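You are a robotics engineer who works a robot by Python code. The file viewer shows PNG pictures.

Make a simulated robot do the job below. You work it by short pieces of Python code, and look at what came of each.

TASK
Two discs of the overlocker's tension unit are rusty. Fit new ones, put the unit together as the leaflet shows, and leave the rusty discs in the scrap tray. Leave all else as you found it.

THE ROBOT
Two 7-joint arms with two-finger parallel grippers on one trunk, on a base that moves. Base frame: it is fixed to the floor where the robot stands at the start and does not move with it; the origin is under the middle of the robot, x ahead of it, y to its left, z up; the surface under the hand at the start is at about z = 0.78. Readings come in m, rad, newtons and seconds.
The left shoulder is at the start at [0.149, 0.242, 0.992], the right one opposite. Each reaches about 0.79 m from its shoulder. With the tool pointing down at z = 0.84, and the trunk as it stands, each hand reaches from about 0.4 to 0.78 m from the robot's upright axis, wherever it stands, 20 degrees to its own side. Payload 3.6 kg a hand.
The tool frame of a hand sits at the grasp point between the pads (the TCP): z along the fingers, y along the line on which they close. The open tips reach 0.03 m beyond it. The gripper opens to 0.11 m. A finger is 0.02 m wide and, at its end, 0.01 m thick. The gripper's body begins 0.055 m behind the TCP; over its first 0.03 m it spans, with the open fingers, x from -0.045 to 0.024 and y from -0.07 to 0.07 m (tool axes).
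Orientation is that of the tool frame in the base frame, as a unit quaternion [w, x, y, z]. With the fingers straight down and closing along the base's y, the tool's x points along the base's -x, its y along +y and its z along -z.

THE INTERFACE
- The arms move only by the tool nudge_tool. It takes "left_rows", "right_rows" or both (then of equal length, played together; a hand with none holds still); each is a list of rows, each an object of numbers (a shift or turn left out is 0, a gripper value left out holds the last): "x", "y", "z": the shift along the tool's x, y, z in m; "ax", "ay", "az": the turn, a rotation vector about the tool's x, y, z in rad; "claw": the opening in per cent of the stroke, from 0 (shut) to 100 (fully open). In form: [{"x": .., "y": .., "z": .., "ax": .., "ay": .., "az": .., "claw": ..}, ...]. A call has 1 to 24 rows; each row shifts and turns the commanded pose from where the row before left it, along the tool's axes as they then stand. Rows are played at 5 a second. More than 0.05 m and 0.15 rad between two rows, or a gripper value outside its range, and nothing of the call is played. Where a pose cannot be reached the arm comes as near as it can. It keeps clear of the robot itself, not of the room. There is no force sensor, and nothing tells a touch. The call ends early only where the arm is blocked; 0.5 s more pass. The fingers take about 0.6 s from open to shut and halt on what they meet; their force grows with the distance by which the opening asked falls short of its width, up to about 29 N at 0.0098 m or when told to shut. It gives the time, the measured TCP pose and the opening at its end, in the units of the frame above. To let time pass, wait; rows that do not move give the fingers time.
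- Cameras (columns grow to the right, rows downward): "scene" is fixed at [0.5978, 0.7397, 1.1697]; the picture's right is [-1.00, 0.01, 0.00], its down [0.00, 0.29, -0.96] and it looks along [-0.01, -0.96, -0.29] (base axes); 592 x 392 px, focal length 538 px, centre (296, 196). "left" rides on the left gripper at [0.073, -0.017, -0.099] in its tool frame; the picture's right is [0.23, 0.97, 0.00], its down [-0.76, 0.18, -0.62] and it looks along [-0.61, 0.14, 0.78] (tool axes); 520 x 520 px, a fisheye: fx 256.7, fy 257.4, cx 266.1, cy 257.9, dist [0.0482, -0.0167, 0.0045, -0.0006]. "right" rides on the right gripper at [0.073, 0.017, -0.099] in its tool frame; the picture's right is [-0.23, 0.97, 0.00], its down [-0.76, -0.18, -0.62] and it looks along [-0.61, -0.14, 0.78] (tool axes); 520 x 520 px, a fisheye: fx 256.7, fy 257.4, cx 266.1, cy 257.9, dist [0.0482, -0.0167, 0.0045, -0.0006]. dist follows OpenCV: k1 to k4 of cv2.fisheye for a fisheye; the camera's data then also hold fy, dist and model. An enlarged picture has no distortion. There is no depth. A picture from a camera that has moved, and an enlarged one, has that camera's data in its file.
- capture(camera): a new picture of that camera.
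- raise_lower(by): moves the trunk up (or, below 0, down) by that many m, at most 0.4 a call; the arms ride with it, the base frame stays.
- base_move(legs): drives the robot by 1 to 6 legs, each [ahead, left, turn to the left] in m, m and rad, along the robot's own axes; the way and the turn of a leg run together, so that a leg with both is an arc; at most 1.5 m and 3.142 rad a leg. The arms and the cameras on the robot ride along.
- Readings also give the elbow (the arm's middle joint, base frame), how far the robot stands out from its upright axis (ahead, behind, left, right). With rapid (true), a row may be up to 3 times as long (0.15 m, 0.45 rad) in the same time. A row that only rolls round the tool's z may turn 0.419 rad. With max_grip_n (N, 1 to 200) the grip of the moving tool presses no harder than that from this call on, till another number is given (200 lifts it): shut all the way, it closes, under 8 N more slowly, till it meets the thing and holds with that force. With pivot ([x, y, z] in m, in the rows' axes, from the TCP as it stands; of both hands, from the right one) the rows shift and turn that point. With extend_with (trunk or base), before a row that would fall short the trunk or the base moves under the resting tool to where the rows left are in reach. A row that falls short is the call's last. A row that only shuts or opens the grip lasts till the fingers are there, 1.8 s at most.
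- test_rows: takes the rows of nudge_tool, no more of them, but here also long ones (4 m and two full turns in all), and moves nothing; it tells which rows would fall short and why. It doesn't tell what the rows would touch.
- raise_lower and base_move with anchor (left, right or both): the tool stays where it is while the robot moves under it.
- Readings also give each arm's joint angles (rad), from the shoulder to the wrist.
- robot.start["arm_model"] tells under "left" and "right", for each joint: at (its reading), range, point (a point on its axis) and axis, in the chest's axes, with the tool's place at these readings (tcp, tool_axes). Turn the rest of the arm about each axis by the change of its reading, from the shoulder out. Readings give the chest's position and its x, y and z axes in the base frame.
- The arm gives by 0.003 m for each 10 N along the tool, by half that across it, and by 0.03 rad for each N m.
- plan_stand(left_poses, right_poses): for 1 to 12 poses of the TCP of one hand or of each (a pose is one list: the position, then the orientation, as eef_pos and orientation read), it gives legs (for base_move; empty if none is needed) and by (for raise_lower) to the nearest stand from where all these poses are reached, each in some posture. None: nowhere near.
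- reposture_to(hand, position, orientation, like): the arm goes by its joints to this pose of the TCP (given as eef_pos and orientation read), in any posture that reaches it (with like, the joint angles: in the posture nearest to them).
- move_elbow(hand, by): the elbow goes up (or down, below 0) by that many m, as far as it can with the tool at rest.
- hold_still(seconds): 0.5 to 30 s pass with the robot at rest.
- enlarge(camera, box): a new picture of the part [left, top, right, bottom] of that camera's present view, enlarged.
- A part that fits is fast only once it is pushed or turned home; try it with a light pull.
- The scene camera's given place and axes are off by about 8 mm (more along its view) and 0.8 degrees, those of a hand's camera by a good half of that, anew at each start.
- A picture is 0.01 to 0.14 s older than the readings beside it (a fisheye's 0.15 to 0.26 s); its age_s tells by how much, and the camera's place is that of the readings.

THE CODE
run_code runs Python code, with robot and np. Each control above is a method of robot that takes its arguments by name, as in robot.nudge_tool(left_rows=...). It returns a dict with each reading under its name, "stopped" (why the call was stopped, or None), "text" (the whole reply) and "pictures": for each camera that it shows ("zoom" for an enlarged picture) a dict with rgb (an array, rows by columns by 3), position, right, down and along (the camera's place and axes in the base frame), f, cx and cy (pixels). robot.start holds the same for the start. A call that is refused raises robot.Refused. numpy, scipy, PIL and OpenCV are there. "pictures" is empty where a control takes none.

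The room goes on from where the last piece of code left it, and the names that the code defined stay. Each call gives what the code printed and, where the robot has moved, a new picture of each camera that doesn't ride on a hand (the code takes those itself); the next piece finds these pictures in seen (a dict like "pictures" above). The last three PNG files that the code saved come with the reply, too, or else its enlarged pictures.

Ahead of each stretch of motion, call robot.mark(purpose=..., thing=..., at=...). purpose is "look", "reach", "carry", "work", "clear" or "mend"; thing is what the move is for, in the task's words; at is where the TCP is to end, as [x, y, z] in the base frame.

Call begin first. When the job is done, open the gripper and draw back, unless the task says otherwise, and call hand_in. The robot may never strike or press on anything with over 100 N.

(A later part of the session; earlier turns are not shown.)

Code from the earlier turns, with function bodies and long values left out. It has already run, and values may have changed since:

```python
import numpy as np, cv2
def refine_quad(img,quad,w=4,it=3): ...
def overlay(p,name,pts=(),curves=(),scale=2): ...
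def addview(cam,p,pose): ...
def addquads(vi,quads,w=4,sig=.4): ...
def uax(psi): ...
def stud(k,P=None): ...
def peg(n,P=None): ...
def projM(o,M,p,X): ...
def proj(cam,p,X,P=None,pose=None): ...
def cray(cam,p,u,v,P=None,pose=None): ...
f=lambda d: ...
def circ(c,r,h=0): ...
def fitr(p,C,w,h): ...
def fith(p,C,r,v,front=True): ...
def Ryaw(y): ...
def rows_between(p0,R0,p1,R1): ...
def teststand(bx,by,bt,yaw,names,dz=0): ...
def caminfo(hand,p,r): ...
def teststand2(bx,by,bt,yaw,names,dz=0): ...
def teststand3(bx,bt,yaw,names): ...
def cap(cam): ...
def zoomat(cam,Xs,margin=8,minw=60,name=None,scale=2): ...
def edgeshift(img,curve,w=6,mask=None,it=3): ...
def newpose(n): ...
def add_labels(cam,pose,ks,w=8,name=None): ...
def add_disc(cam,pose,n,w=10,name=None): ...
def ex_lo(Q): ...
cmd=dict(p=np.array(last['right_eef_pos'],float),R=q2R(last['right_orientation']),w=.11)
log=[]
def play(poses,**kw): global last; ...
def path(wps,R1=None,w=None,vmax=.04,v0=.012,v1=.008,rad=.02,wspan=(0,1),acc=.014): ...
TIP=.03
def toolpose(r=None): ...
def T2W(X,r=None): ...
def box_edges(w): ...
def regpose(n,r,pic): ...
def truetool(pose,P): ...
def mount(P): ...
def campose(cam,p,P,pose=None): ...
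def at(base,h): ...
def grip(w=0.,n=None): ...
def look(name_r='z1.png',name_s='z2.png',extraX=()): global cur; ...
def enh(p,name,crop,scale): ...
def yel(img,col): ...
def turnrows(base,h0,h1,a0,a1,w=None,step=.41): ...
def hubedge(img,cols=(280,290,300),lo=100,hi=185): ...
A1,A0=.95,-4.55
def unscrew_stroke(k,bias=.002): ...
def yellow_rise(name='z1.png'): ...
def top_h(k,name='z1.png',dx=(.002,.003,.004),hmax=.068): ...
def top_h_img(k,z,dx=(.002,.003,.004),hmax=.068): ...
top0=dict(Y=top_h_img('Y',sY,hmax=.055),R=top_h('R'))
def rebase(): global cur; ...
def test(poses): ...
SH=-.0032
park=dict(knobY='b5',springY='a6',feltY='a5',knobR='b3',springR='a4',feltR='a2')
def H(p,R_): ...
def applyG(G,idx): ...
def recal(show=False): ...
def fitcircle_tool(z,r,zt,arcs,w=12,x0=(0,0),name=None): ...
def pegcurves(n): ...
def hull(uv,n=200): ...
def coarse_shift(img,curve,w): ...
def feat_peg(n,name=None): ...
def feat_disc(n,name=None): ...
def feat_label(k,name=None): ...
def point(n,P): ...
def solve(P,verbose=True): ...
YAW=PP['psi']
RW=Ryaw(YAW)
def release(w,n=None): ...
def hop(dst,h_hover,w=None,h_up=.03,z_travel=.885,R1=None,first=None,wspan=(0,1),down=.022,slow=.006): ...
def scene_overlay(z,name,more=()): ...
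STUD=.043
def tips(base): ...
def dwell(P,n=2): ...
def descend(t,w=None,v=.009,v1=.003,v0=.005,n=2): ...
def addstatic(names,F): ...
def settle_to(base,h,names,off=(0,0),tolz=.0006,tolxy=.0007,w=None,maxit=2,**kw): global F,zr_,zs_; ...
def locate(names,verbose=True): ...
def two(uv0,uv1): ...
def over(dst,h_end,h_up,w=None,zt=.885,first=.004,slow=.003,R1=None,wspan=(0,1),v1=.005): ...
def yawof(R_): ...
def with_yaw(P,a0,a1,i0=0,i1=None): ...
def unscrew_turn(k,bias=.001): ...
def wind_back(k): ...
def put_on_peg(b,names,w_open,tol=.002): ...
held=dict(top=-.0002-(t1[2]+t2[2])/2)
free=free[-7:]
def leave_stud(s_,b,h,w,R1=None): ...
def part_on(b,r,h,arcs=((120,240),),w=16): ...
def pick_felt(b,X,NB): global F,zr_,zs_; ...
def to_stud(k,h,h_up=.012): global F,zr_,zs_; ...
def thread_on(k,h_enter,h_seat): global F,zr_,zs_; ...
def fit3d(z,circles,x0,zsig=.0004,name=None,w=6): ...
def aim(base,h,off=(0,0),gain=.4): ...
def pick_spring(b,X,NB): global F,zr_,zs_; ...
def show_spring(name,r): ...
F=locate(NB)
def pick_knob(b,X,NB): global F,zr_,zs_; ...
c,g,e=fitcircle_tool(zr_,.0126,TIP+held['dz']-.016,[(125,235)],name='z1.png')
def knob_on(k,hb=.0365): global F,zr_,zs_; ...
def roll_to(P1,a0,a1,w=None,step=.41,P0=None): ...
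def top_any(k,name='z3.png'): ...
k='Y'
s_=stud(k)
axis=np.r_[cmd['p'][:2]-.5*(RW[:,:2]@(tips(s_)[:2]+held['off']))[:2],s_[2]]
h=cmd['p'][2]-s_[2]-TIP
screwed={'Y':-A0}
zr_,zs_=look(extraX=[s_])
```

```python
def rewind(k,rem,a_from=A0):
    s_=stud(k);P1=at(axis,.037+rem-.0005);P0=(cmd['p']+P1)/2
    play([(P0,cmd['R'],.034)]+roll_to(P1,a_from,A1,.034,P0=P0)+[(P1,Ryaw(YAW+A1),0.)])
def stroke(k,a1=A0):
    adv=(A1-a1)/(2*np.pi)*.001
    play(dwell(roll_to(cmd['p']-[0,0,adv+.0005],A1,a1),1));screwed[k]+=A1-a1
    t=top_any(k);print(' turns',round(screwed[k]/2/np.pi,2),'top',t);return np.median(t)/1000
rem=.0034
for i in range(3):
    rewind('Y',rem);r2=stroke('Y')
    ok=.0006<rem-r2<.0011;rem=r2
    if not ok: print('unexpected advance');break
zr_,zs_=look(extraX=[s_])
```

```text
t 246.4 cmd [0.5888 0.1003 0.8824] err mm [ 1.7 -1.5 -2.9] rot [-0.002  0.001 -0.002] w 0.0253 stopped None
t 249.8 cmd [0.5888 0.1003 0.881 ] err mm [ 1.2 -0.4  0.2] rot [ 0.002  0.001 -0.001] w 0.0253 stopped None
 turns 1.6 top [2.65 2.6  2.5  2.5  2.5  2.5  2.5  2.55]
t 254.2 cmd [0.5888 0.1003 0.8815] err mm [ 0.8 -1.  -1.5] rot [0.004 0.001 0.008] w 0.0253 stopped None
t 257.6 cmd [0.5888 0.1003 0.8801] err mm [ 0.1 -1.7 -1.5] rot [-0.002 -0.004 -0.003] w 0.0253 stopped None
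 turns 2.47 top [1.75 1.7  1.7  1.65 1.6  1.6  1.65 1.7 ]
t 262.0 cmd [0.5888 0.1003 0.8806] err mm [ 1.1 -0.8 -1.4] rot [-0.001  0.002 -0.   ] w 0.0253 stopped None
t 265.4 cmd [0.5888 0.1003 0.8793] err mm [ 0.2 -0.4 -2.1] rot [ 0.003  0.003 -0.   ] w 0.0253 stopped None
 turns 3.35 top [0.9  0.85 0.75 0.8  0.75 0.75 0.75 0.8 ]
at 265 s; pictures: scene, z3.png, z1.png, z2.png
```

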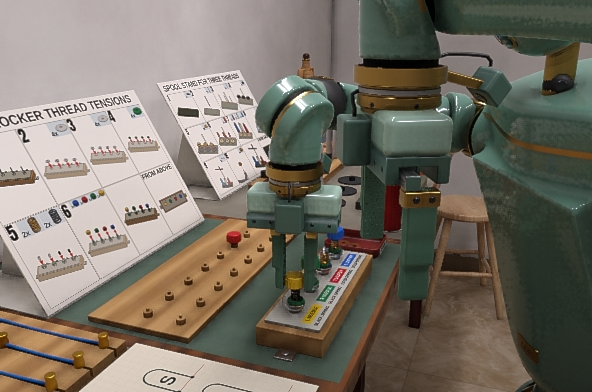

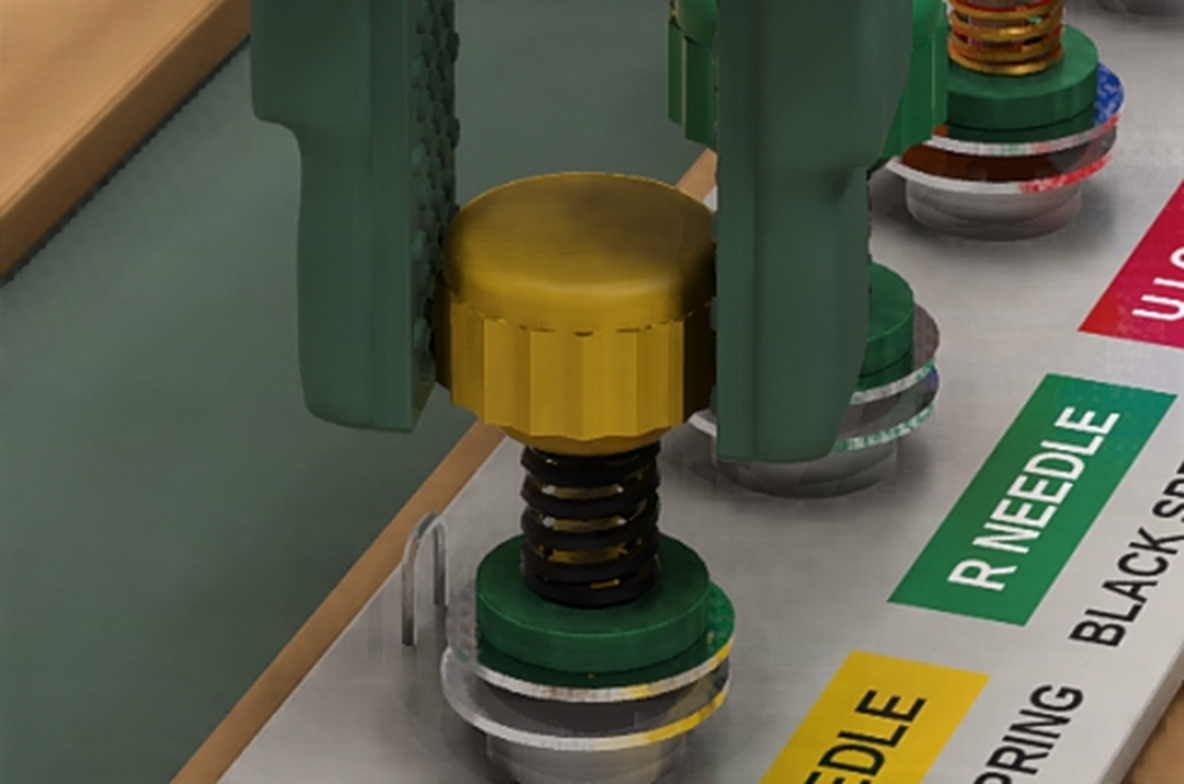

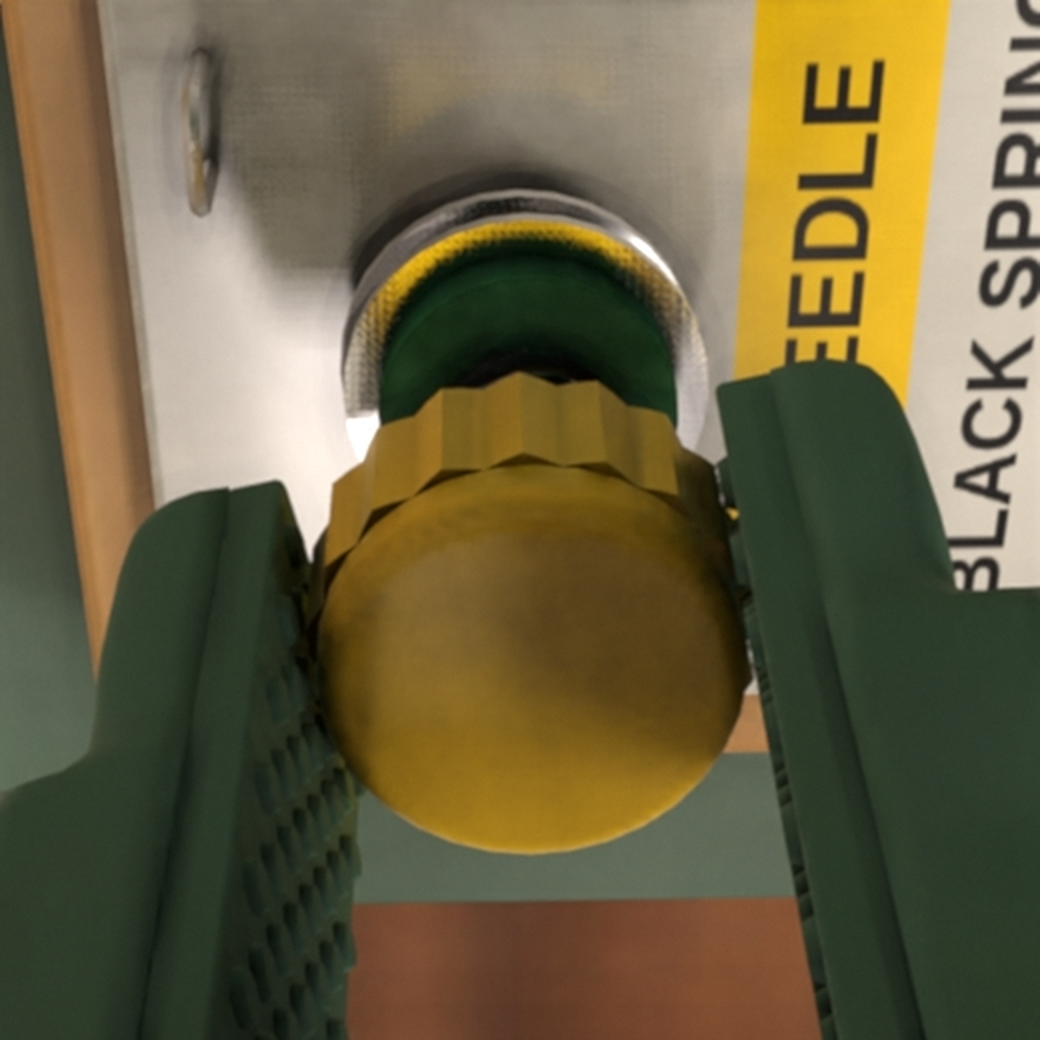

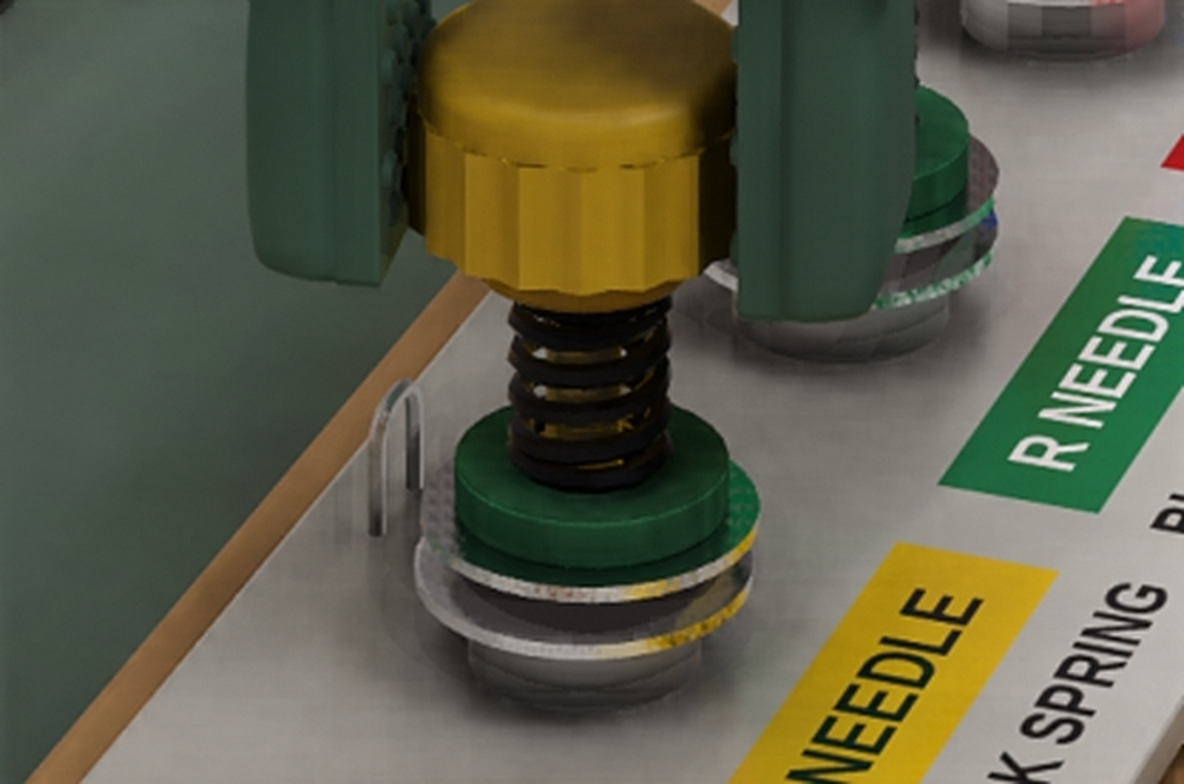

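```python
def last_stroke(k,a1=A0):
    P0=cmd['p'].copy();P1=P0-[0,0,.0012];tot=A1-a1
    st=np.r_[.2,[.41]*int((tot-1.1)/.41),.32,.25,.2,.15,.1];st*=tot/st.sum()
    if st.max()>.415: st=np.r_[st[:2],st[1:]];st*=tot/st.sum()
    f=np.cumsum(st)/tot
    play(dwell([(P0+(P1-P0)*x,Ryaw(YAW+A1-tot*x),None) for x in f],1));screwed[k]+=tot
rewind('Y',rem)
play(dwell([(cmd['p'],cmd['R'],None)],0)) if False else None
za=zoomat('right',list(T2W([(.014,.016,.03),(-.014,-.016,.015)])),name='z1.png')
last_stroke('Y')
print(top_any('Y'))
zb=zoomat('right',list(T2W([(.014,.016,.03),(-.014,-.016,.015)])),name='z2.png')
```

```text
t 269.8 cmd [0.5888 0.1003 0.8797] err mm [ 0.4 -1.1 -1.9] rot [-0.002 -0.001 -0.   ] w 0.0253 stopped None
t 273.6 cmd [0.5888 0.1003 0.8785] err mm [ 1.9 -1.4 -1.3] rot [-0.002 -0.004  0.013] w 0.026 stopped None
[0.2  0.15 0.1  0.1  0.1  0.05 0.05 0.15]
at 274 s; pictures: scene, z1.png, z3.png, z2.png
```

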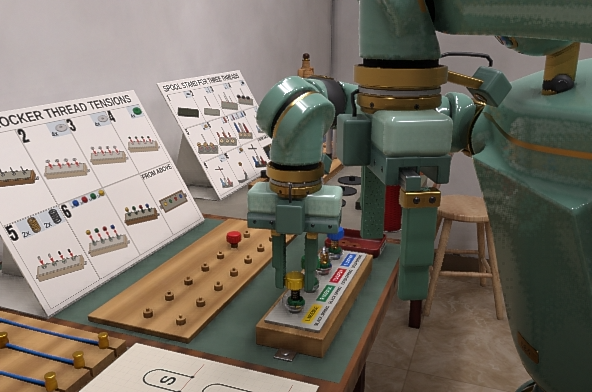

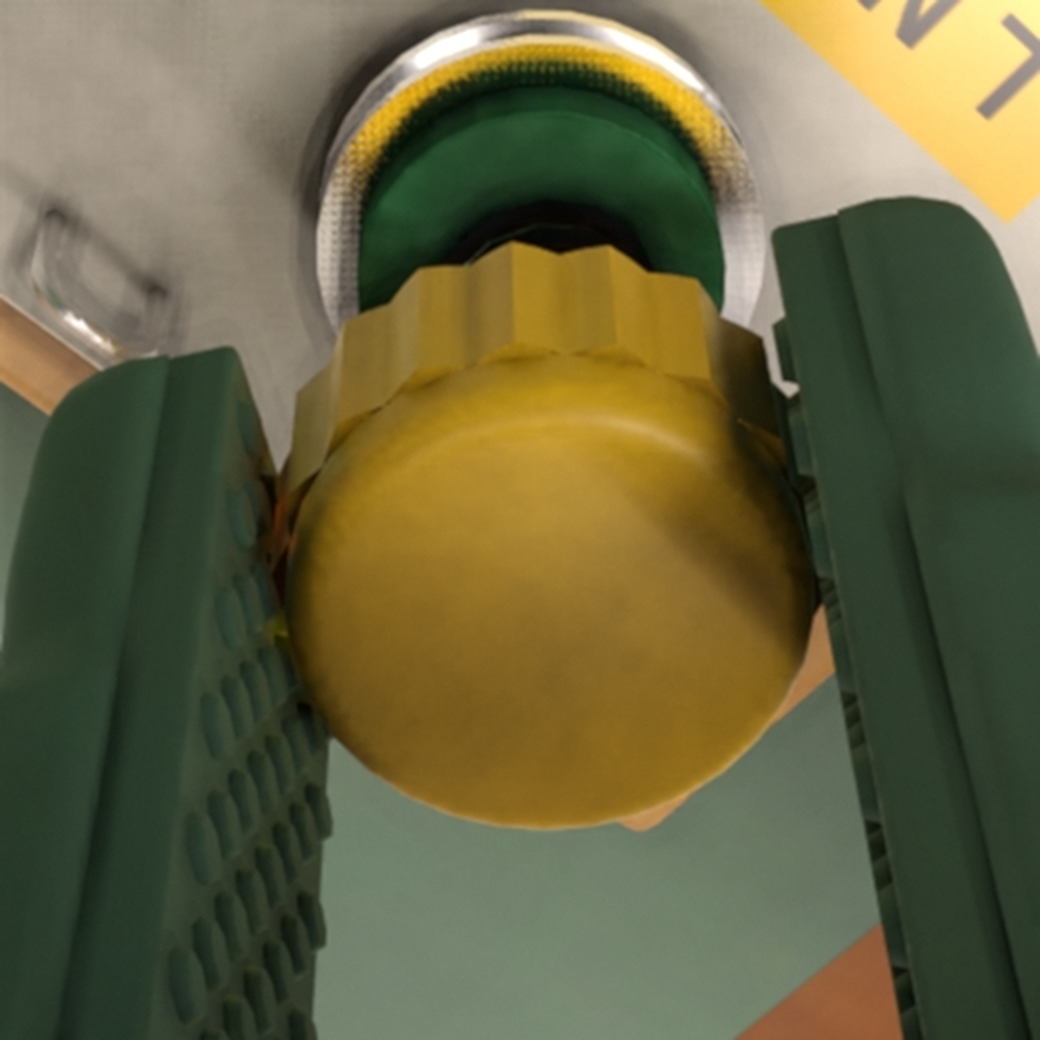

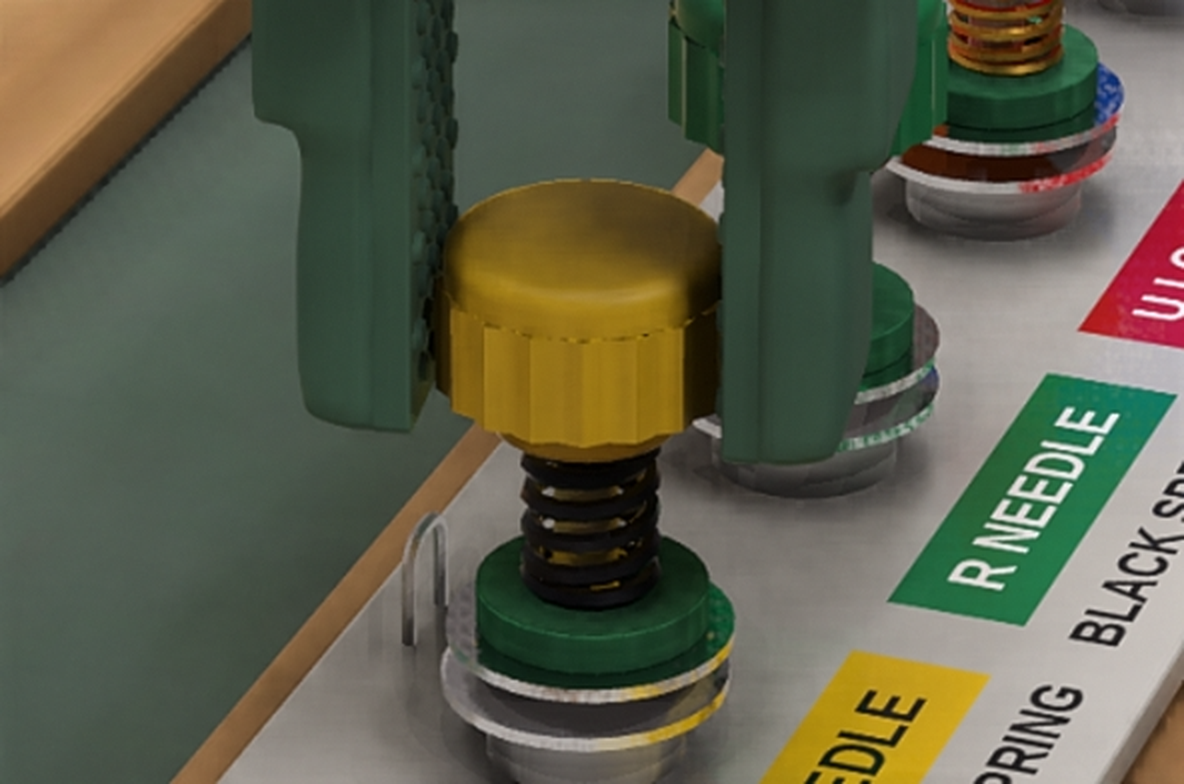

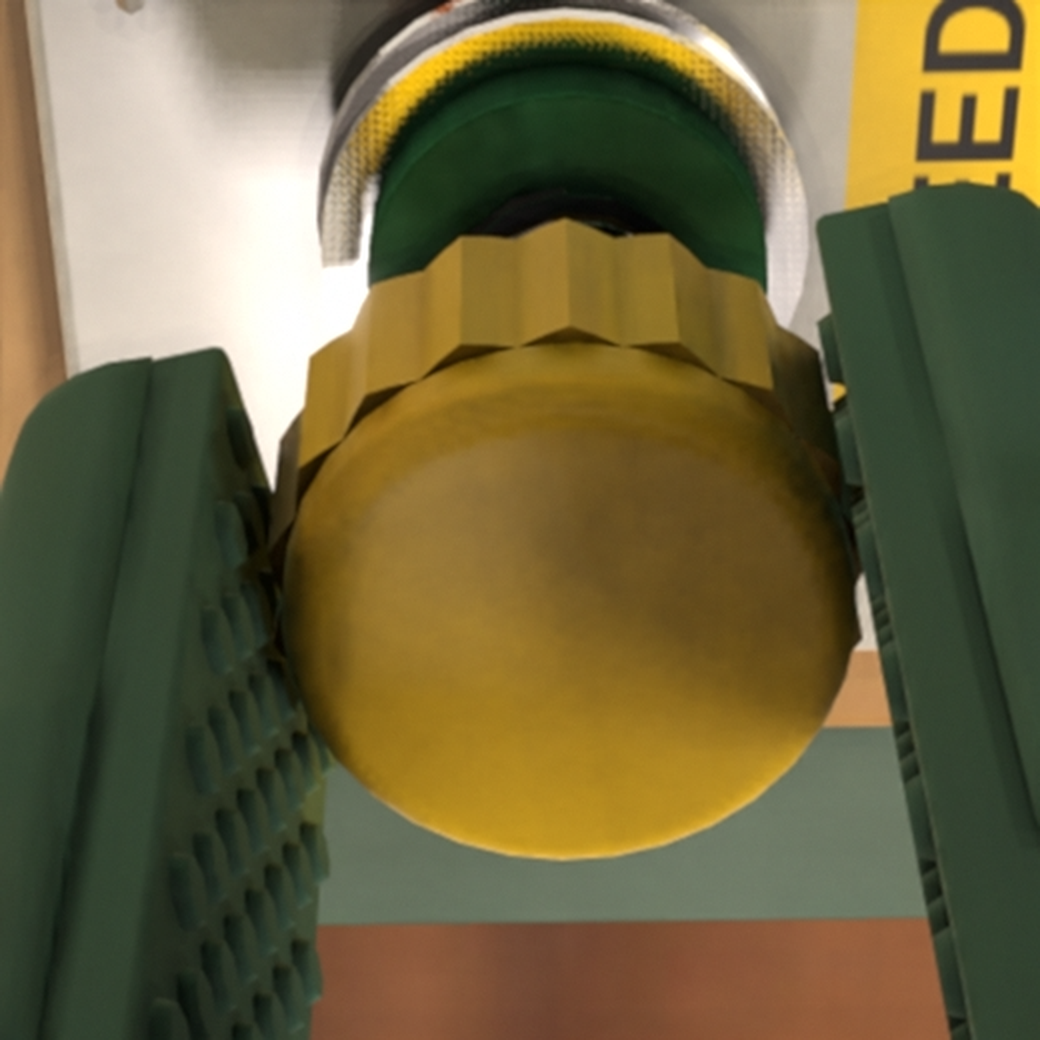

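```python
robot.mark(purpose='work',thing='light pull on the yellow knob',at=(cmd['p']+[0,0,.003]).tolist())
P0=cmd['p'].copy()
play(dwell([(P0+[0,0,.0015],cmd['R'],None),(P0+[0,0,.003],cmd['R'],None)],1))
print(top_any('Y'))
```

```text
t 274.2 cmd [0.5888 0.1003 0.8815] err mm [ 1.9 -1.4 -4.3] rot [-0.    -0.003  0.007] w 0.026 stopped None
[0.2  0.1  0.1  0.1  0.1  0.05 0.05 0.15]
at 274 s; pictures: scene, z3.png
```

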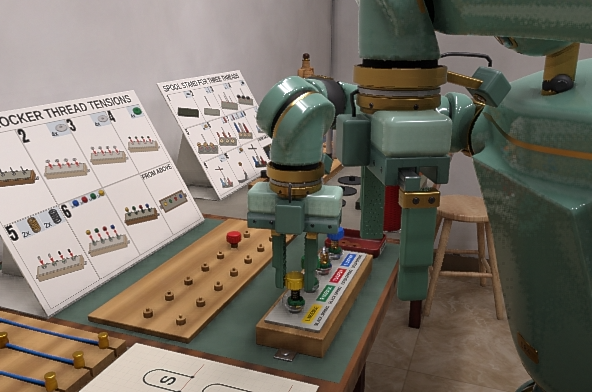

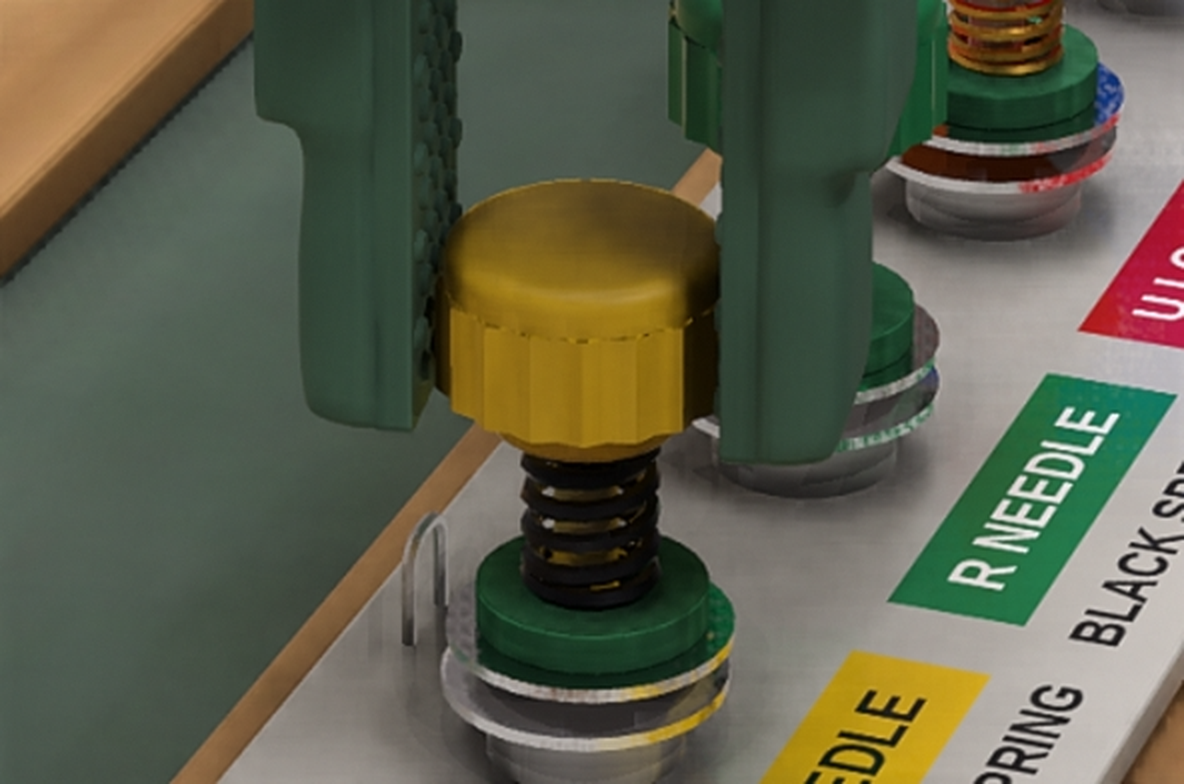

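```python
b=peg(park['knobR'])
robot.mark(purpose='clear',thing='yellow knob',at=cmd['p'].tolist())
release(.037)
robot.mark(purpose='reach',thing='red knob',at=at(b,SH+.004).tolist())
P=leave_stud(stud('Y'),b,.020,None,R1=cmd['R']);P=with_yaw(P,A0,0.,1,len(P)-1)
play(dwell(P),rapid=True);free.append(len(log)-1)
zr_,zs_=look(extraX=[b]);NB=['a3','a4','a2','b2','b4','b5','a5'];F=locate(NB)
print(tips(b))
X=part_on(b,.0126,SH+.016)
print(top_any('Y'))
```

```text
t 274.9 cmd [0.5888 0.1003 0.8815] err mm [ 1.4 -2.8 -0.8] rot [-0.003 -0.003 -0.   ] w 0.0369 stopped None
rows 14 max turn 0.41363636363636375
t 278.2 cmd [ 0.6957 -0.1703  0.8511] err mm [ 0.3 -0.2 -1.9] rot [ 0.004 -0.003  0.004] w 0.0369 stopped None
 locate corr [ 0.58 -0.69  0.68] n 7 dropped 0 res 2.2 tip err vs cmd [ 0.9 -1.  -1.7]
[-0.0012 -0.0006  0.0183]
 part off peg (tool axes) [-0.87 -0.18] -0.23 0.2
[0.1  0.05 0.   0.   0.   0.   0.   0.05]
at 278 s; pictures: scene, z2.png, z1.png, z3.png
```

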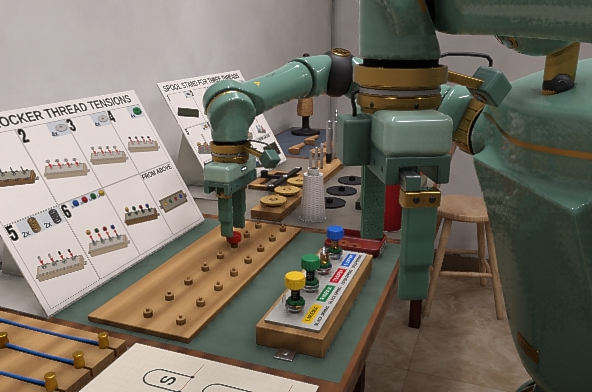

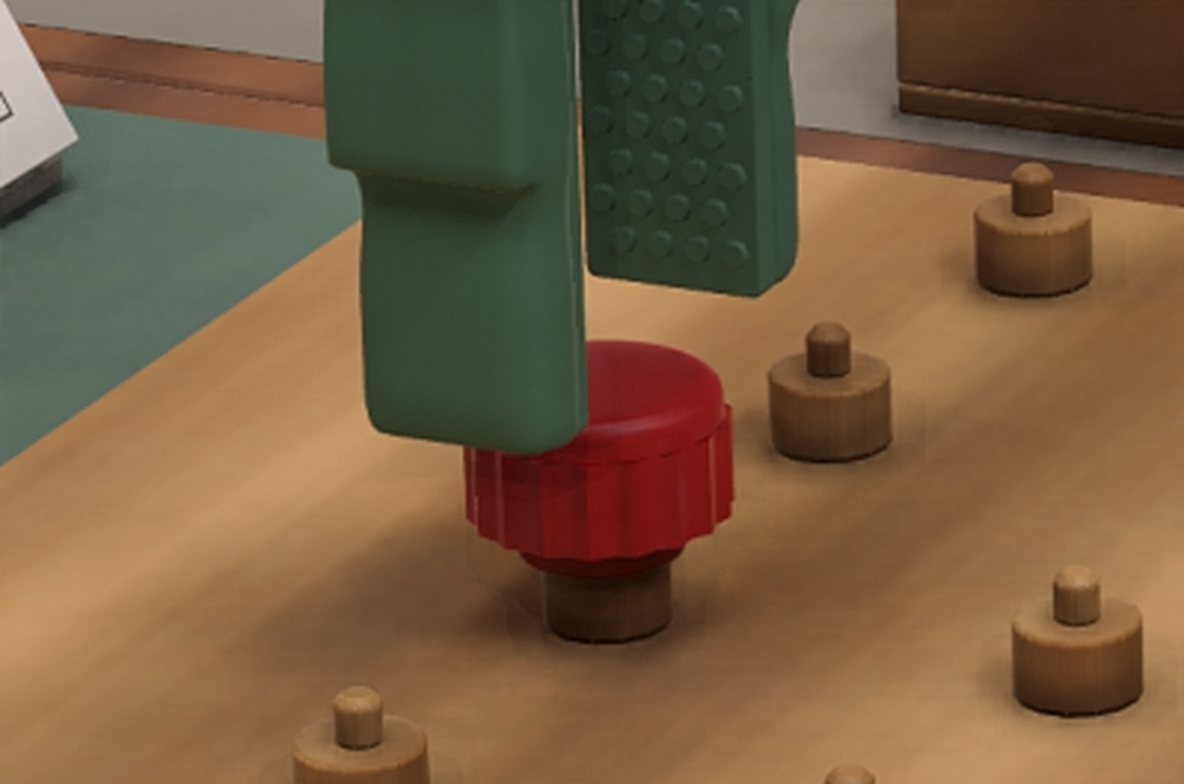

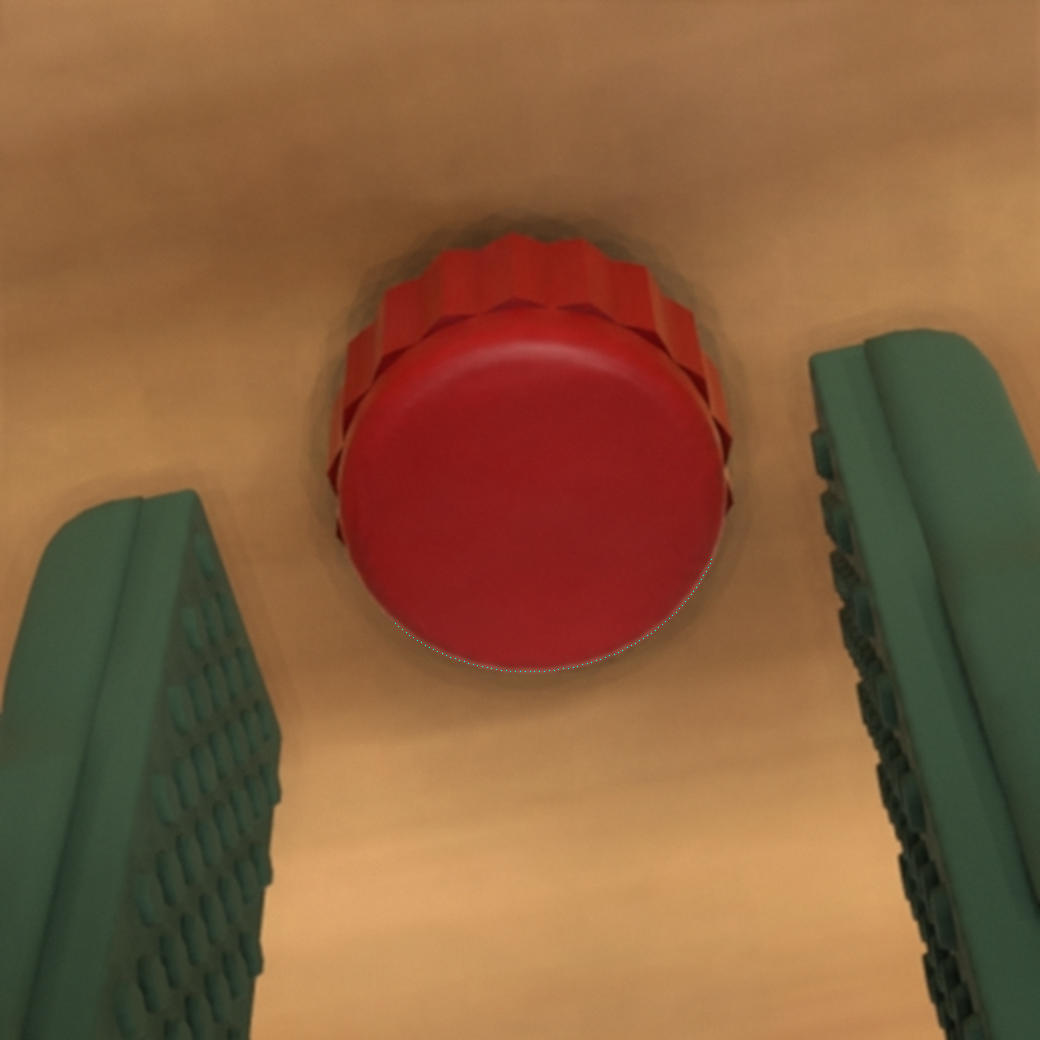

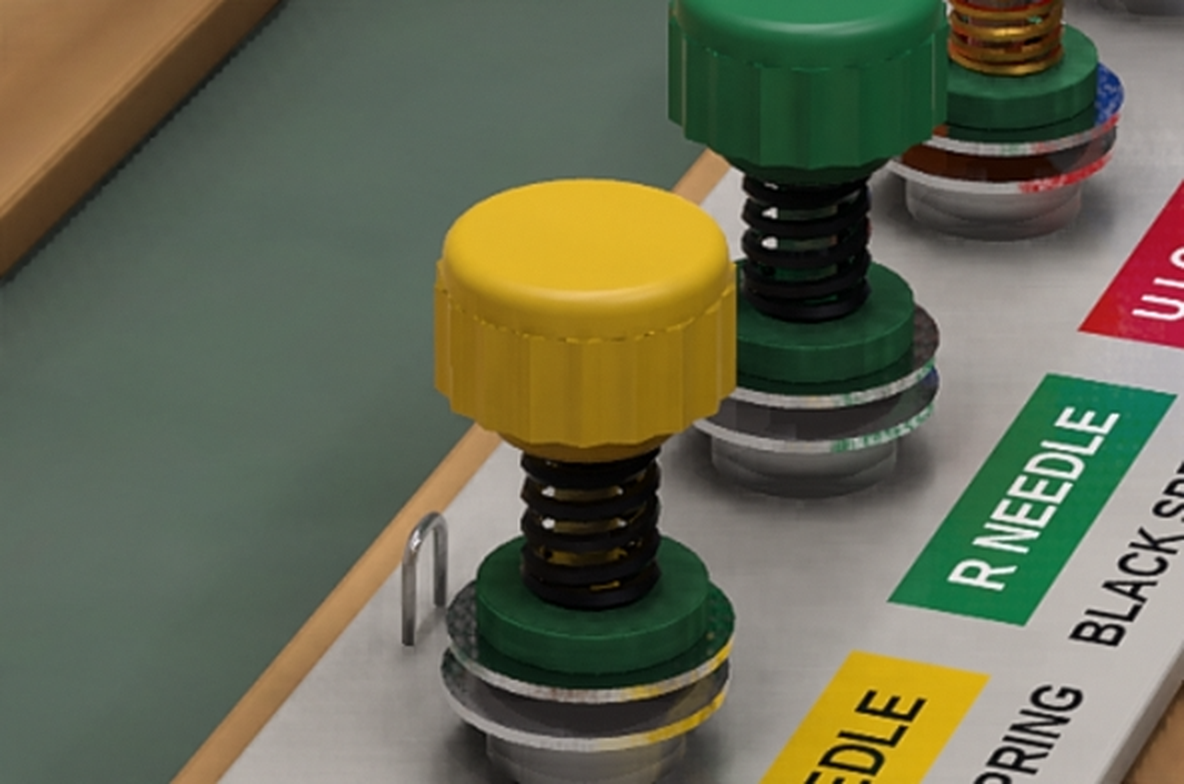

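```python
pick_knob(b,X,NB);print(held)
assert .002<held['dz']<.007 and np.abs(held['off']).max()<.002
robot.mark(purpose='carry',thing='red knob to the red stud',at=at(stud('R'),.037+held['dz']).tolist())
to_stud('R',STUD+.003+held['dz'])
print(fitcircle_tool(zr_,.0126,TIP+held['dz']-.016,[(125,235)],name='z1.png',w=7,x0=held['off']))
```

```text
t 279.4 cmd [ 0.6963 -0.1702  0.8326] err mm [ 2.1 -0.6 -2.3] rot [ 0.004 -0.001 -0.002] w 0.0369 stopped None
t 279.9 cmd [ 0.6963 -0.1702  0.8326] err mm [ 1.6 -0.4 -1.7] rot [ 0.004 -0.001 -0.002] w 0.0255 stopped None
 locate corr [ 0.08 -0.14  0.66] n 7 dropped 0 res 2.3 tip err vs cmd [ 1.7 -0.4 -1.1]
[-0.0014  0.0006  0.0004]
dz 0.0035696856382565673 fit [ 0.0006 -0.0002  0.0176] -0.37 0.1
{'dz': np.float64(0.0035696856382565673), 'off': (0.0006411682037427311, -0.0001837389552288853)}
recal [ 2.3  0.4  0.8  0.2 -0.1  0.2]
t 283.0 cmd [ 0.5466 -0.0123  0.892 ] err mm [ 2.5 -0.1 -0.5] rot [-0.001  0.004 -0.   ] w 0.0255 stopped None
 locate corr [-0.59 -0.64  0.61] n 12 dropped 0 res 0.6 tip err vs cmd [ 1.6 -1.  -0.2]
part off axis [-1.86 -0.3  49.34]
(array([ 0.0008, -0.0001,  0.0176]), np.float64(-0.15), np.float64(0.22))
at 283 s; pictures: scene, z2.png, z1.png
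```

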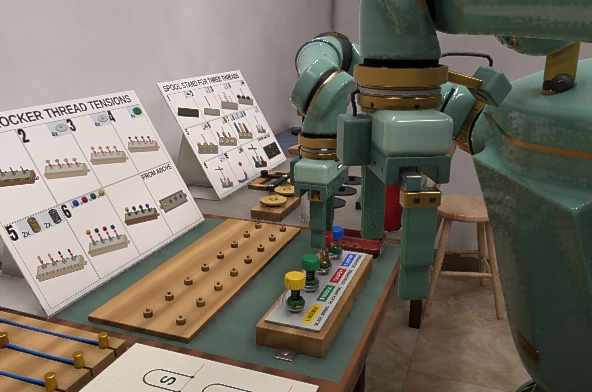

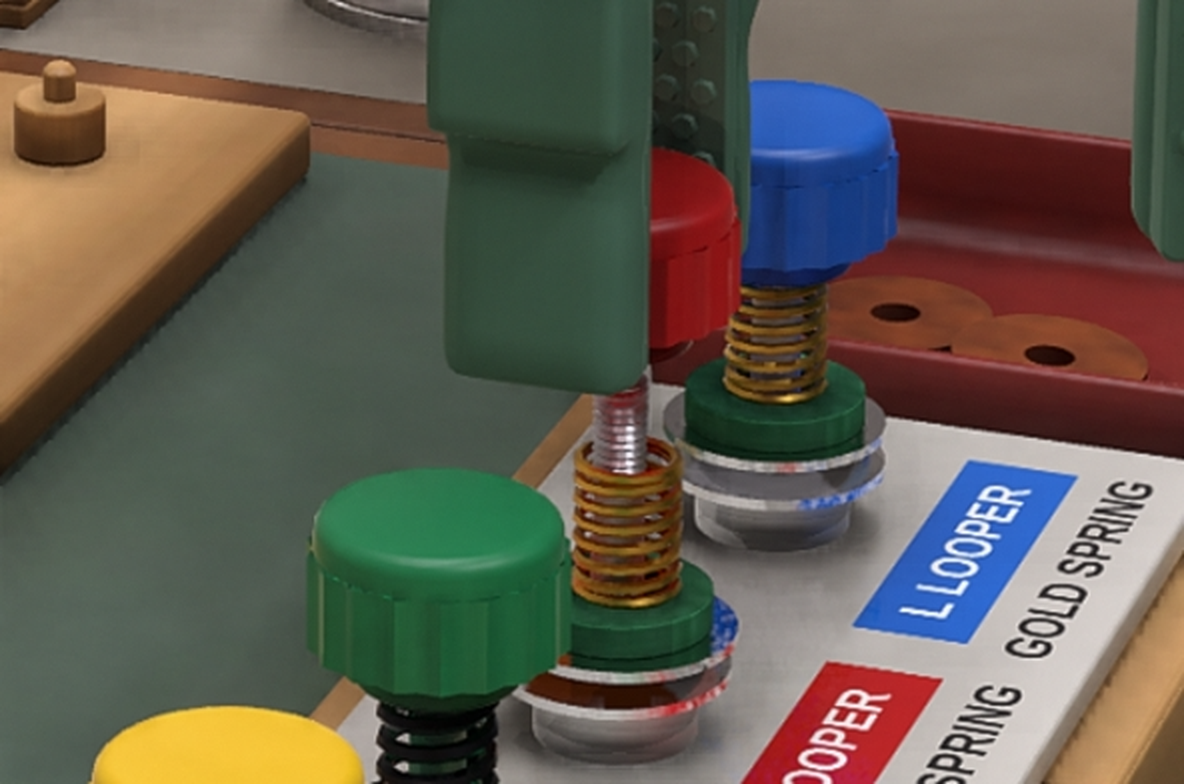

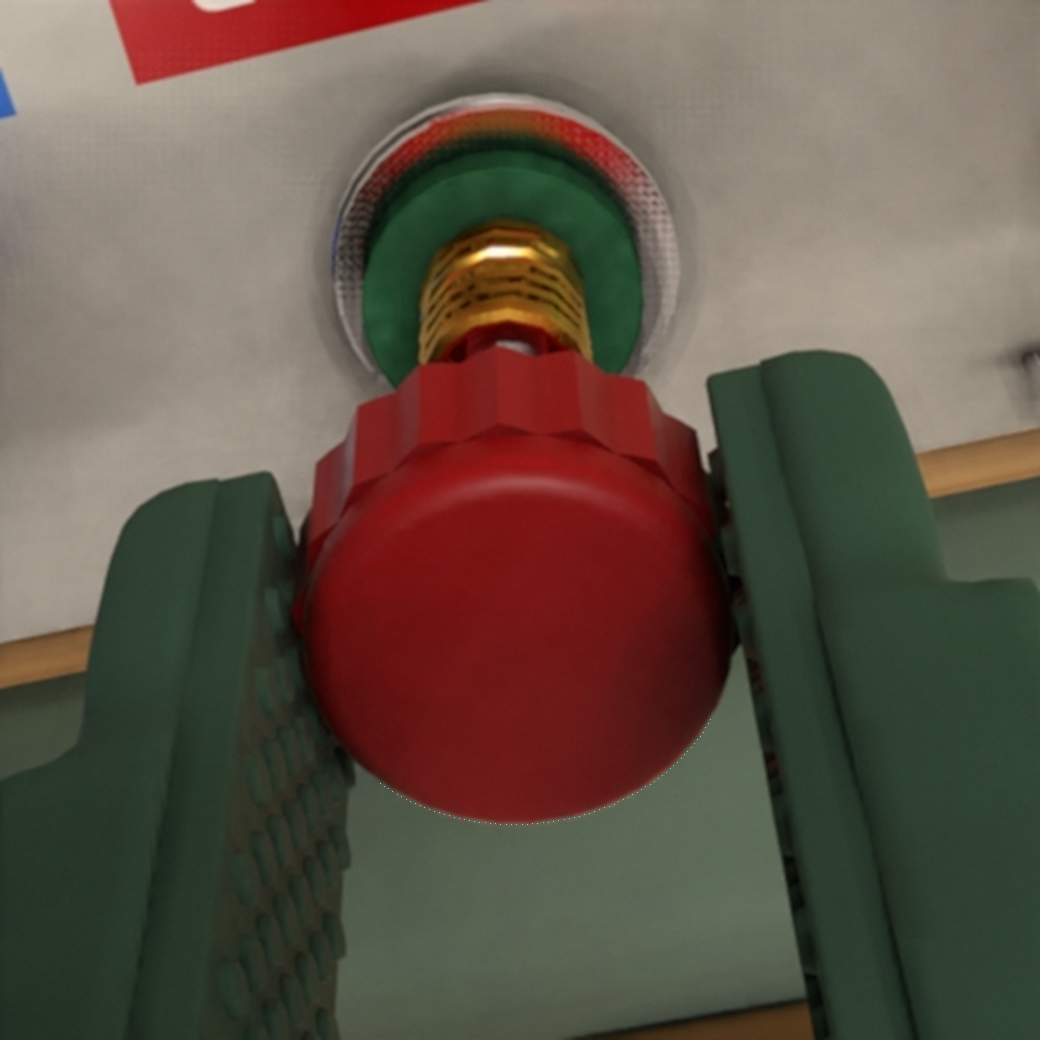

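```python
k='R';s_=stud(k);held['off']=(.0007,-.0001)
t1=aim(s_,.0368+held['dz'],held['off'],gain=.75);P0=cmd['p'].copy();print(P0,t1)
zs=[.0003,.0013,.003,.0052,.0075];tot=P0[2]-t1[2];zs=[z for z in zs if z<tot-.001]+[tot]
P=[(np.r_[(P0+(t1-P0)*min(1,.6*(i+1)))[:2],P0[2]-z],RW,None) for i,z in enumerate(zs)]
play(dwell(P,2))
zr_,zs_=look(extraX=[s_]);F=locate('RGB');t_=tips(s_)
print('tips',t_,'hub bottom if no slip',t_[2]-held['dz'],top_any('R'))
print(fitcircle_tool(zr_,.0126,TIP+held['dz']-.016,[(125,235)],name='z1.png',w=7,x0=held['off']))
```

```text
[ 0.5466 -0.0123  0.892 ] [ 0.5454 -0.0117  0.8828]
t 284.7 cmd [ 0.5454 -0.0117  0.8828] err mm [ 1.9 -0.6 -0.4] rot [-0.002 -0.002 -0.002] w 0.0255 stopped None
 locate corr [-0.14 -0.67  0.13] n 12 dropped 0 res 1.1 tip err vs cmd [ 1.8 -1.1 -0.3]
tips [-0.0015 -0.      0.04  ] hub bottom if no slip 0.03644437162526668 [ 4.05  4.05 -1.9   2.85  3.95  4.4   3.75  4.65]
(array([ 0.0007, -0.0002,  0.0176]), np.float64(-0.2), np.float64(0.21))
at 285 s; pictures: scene, z2.png, z3.png, z1.png
```

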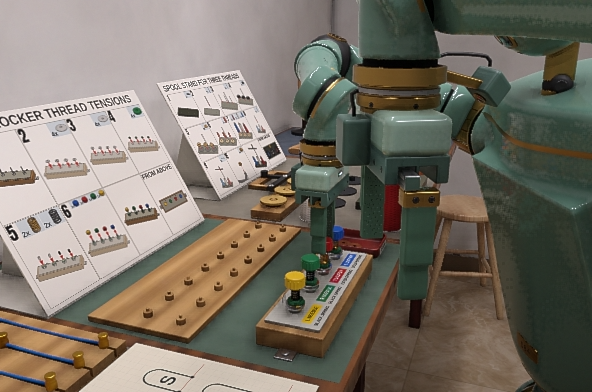

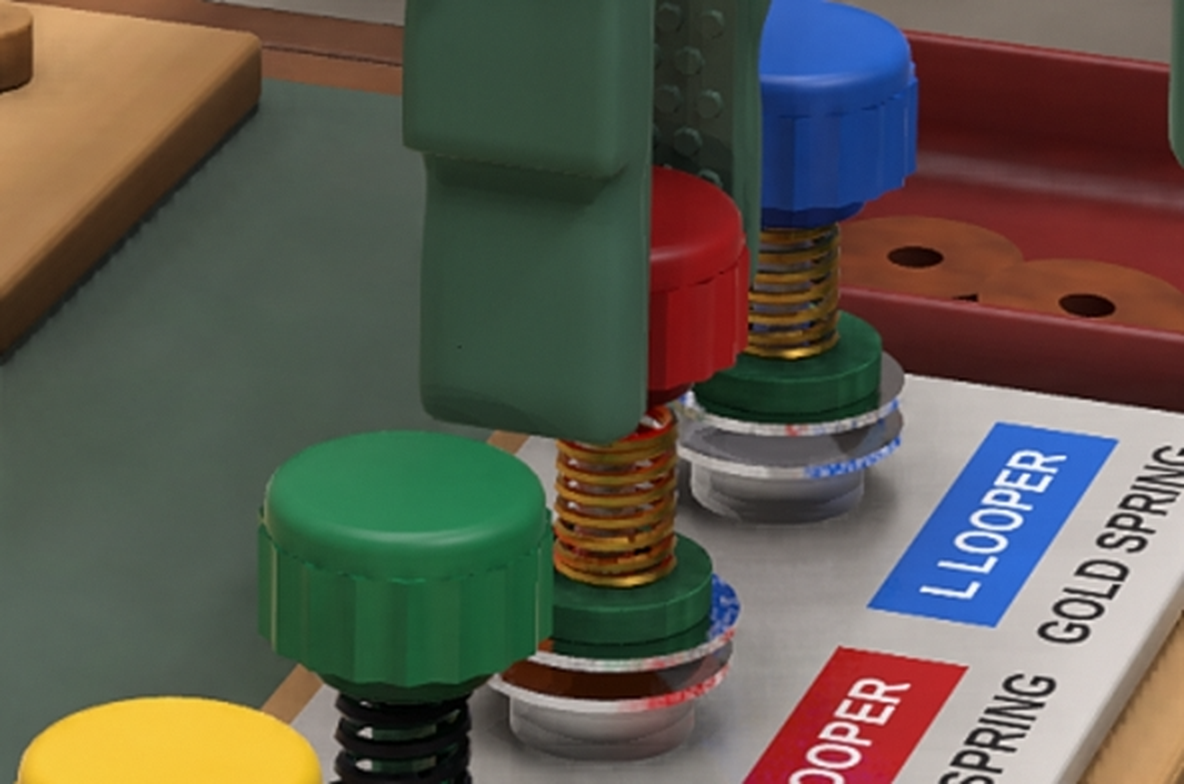

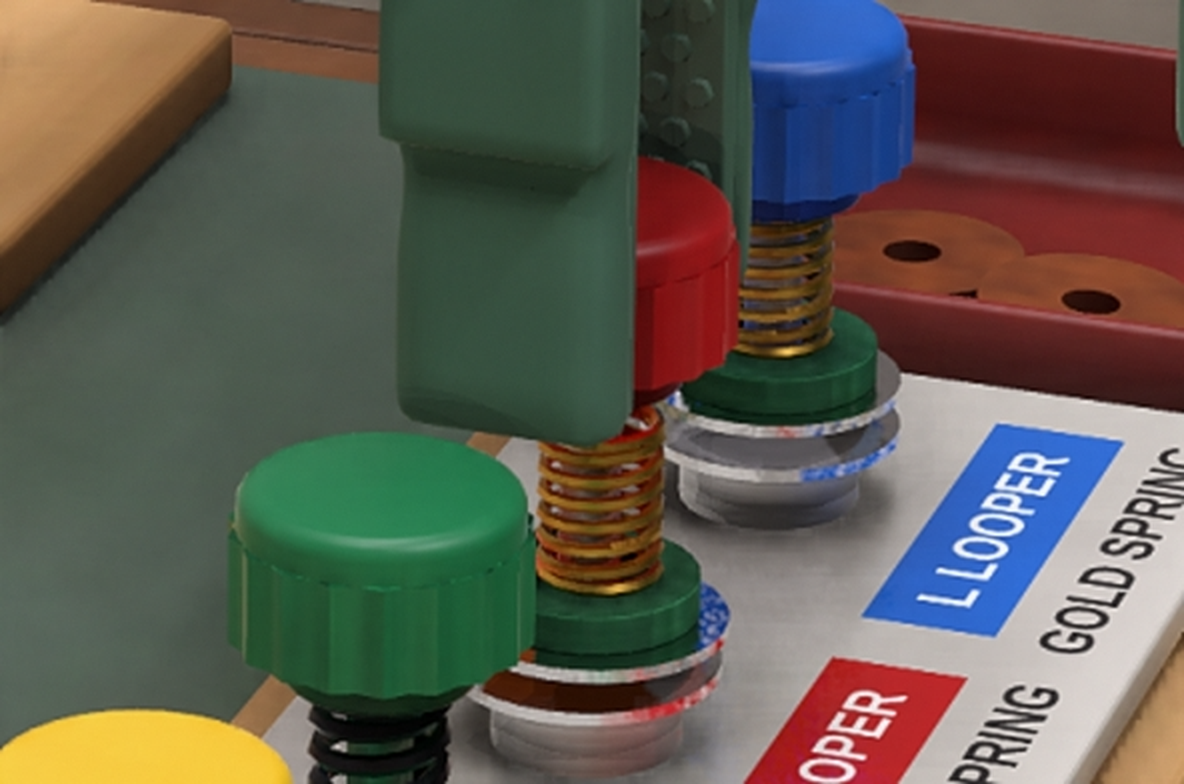

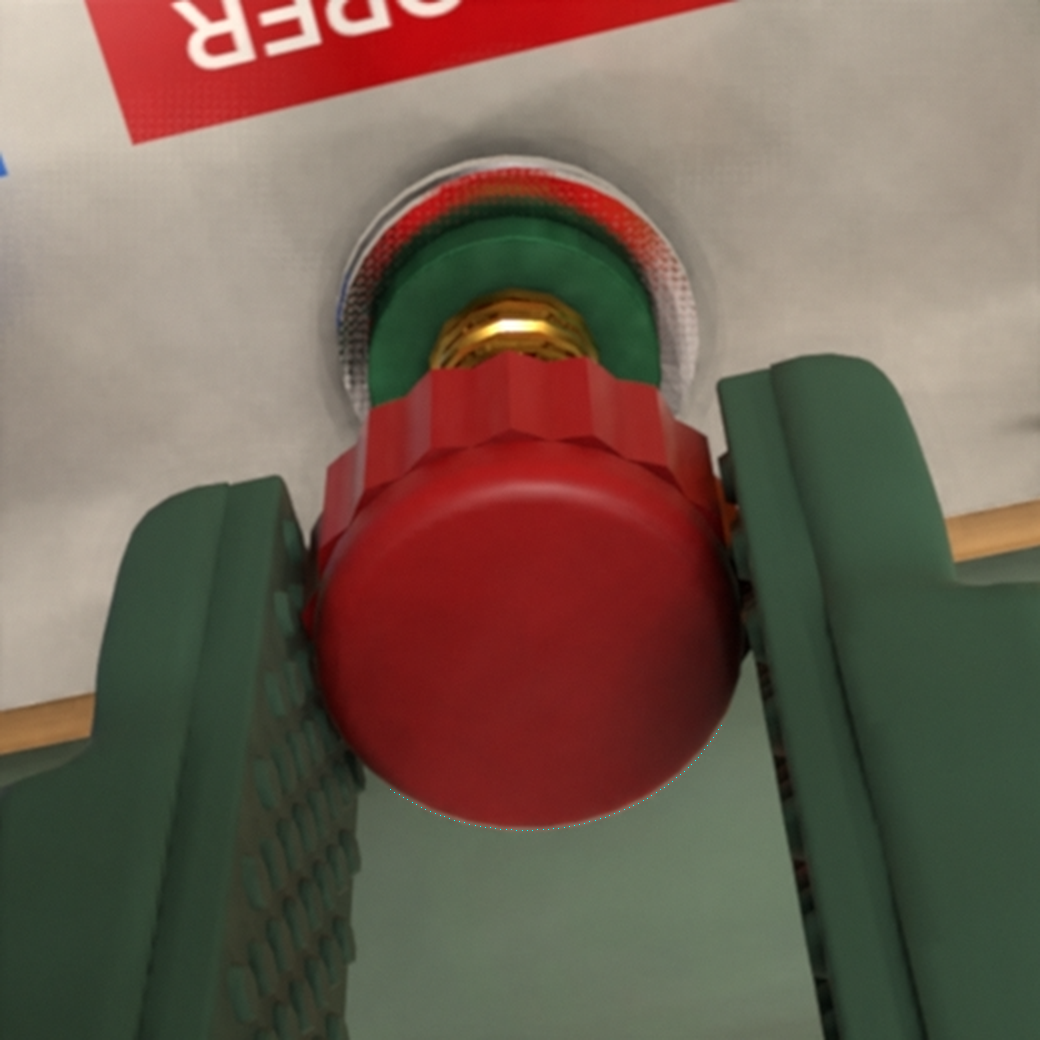

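```python
axis=s_+[-.0009,.0006,0]
robot.mark(purpose='work',thing='screw the red knob on',at=at(s_,.037).tolist())
h=cmd['p'][2]-s_[2]-TIP
play(dwell(roll_to(at(axis,h-.002),0,A0),1));screwed['R']=-A0
t=top_any('R');print(t);rem=np.median(t)/1000
if .003<rem<.0037:
    for i in range(3):
        rewind('R',rem);r2=stroke('R')
        ok=.0006<rem-r2<.0011;rem=r2
        if not ok: print('unexpected advance');break
zr_,zs_=look(extraX=[s_])
```

```text
t 287.7 cmd [ 0.545  -0.0117  0.8808] err mm [0.9 0.9 1.1] rot [ 0.005 -0.003  0.01 ] w 0.0254 stopped None
[3.35 3.35 3.35 3.3  3.3  3.35 3.35 3.4 ]
t 292.1 cmd [ 0.545  -0.0117  0.8823] err mm [ 0.8 -0.7 -1. ] rot [0.002 0.001 0.006] w 0.0255 stopped None
t 295.5 cmd [ 0.545  -0.0117  0.8809] err mm [ 0.1 -1.1 -0.6] rot [ 0.  0. -0.] w 0.0254 stopped None
 turns 1.6 top [2.5  2.5  2.5  2.45 2.5  2.45 2.45 2.5 ]
t 299.9 cmd [ 0.545  -0.0117  0.8815] err mm [-0.1 -1.1 -0.8] rot [-0.006 -0.002  0.006] w 0.0254 stopped None
t 303.4 cmd [ 0.545  -0.0117  0.8801] err mm [ 0.1 -1.3 -0.2] rot [-0.004  0.002 -0.   ] w 0.0254 stopped None
 turns 2.47 top [2.45 1.65 1.6  1.6  1.6  1.55 1.6  1.6 ]
t 307.7 cmd [ 0.545  -0.0117  0.8806] err mm [ 1.1 -0.9 -1.9] rot [-0.002  0.001  0.004] w 0.0254 stopped None
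t 311.2 cmd [ 0.545  -0.0117  0.8792] err mm [ 1.7 -0.7 -1.6] rot [-0.001  0.004 -0.   ] w 0.0254 stopped None
 turns 3.35 top [2.45 0.95 0.75 0.7  0.65 0.7  0.75 0.75]
at 311 s; pictures: scene, z3.png, z1.png, z2.png
```

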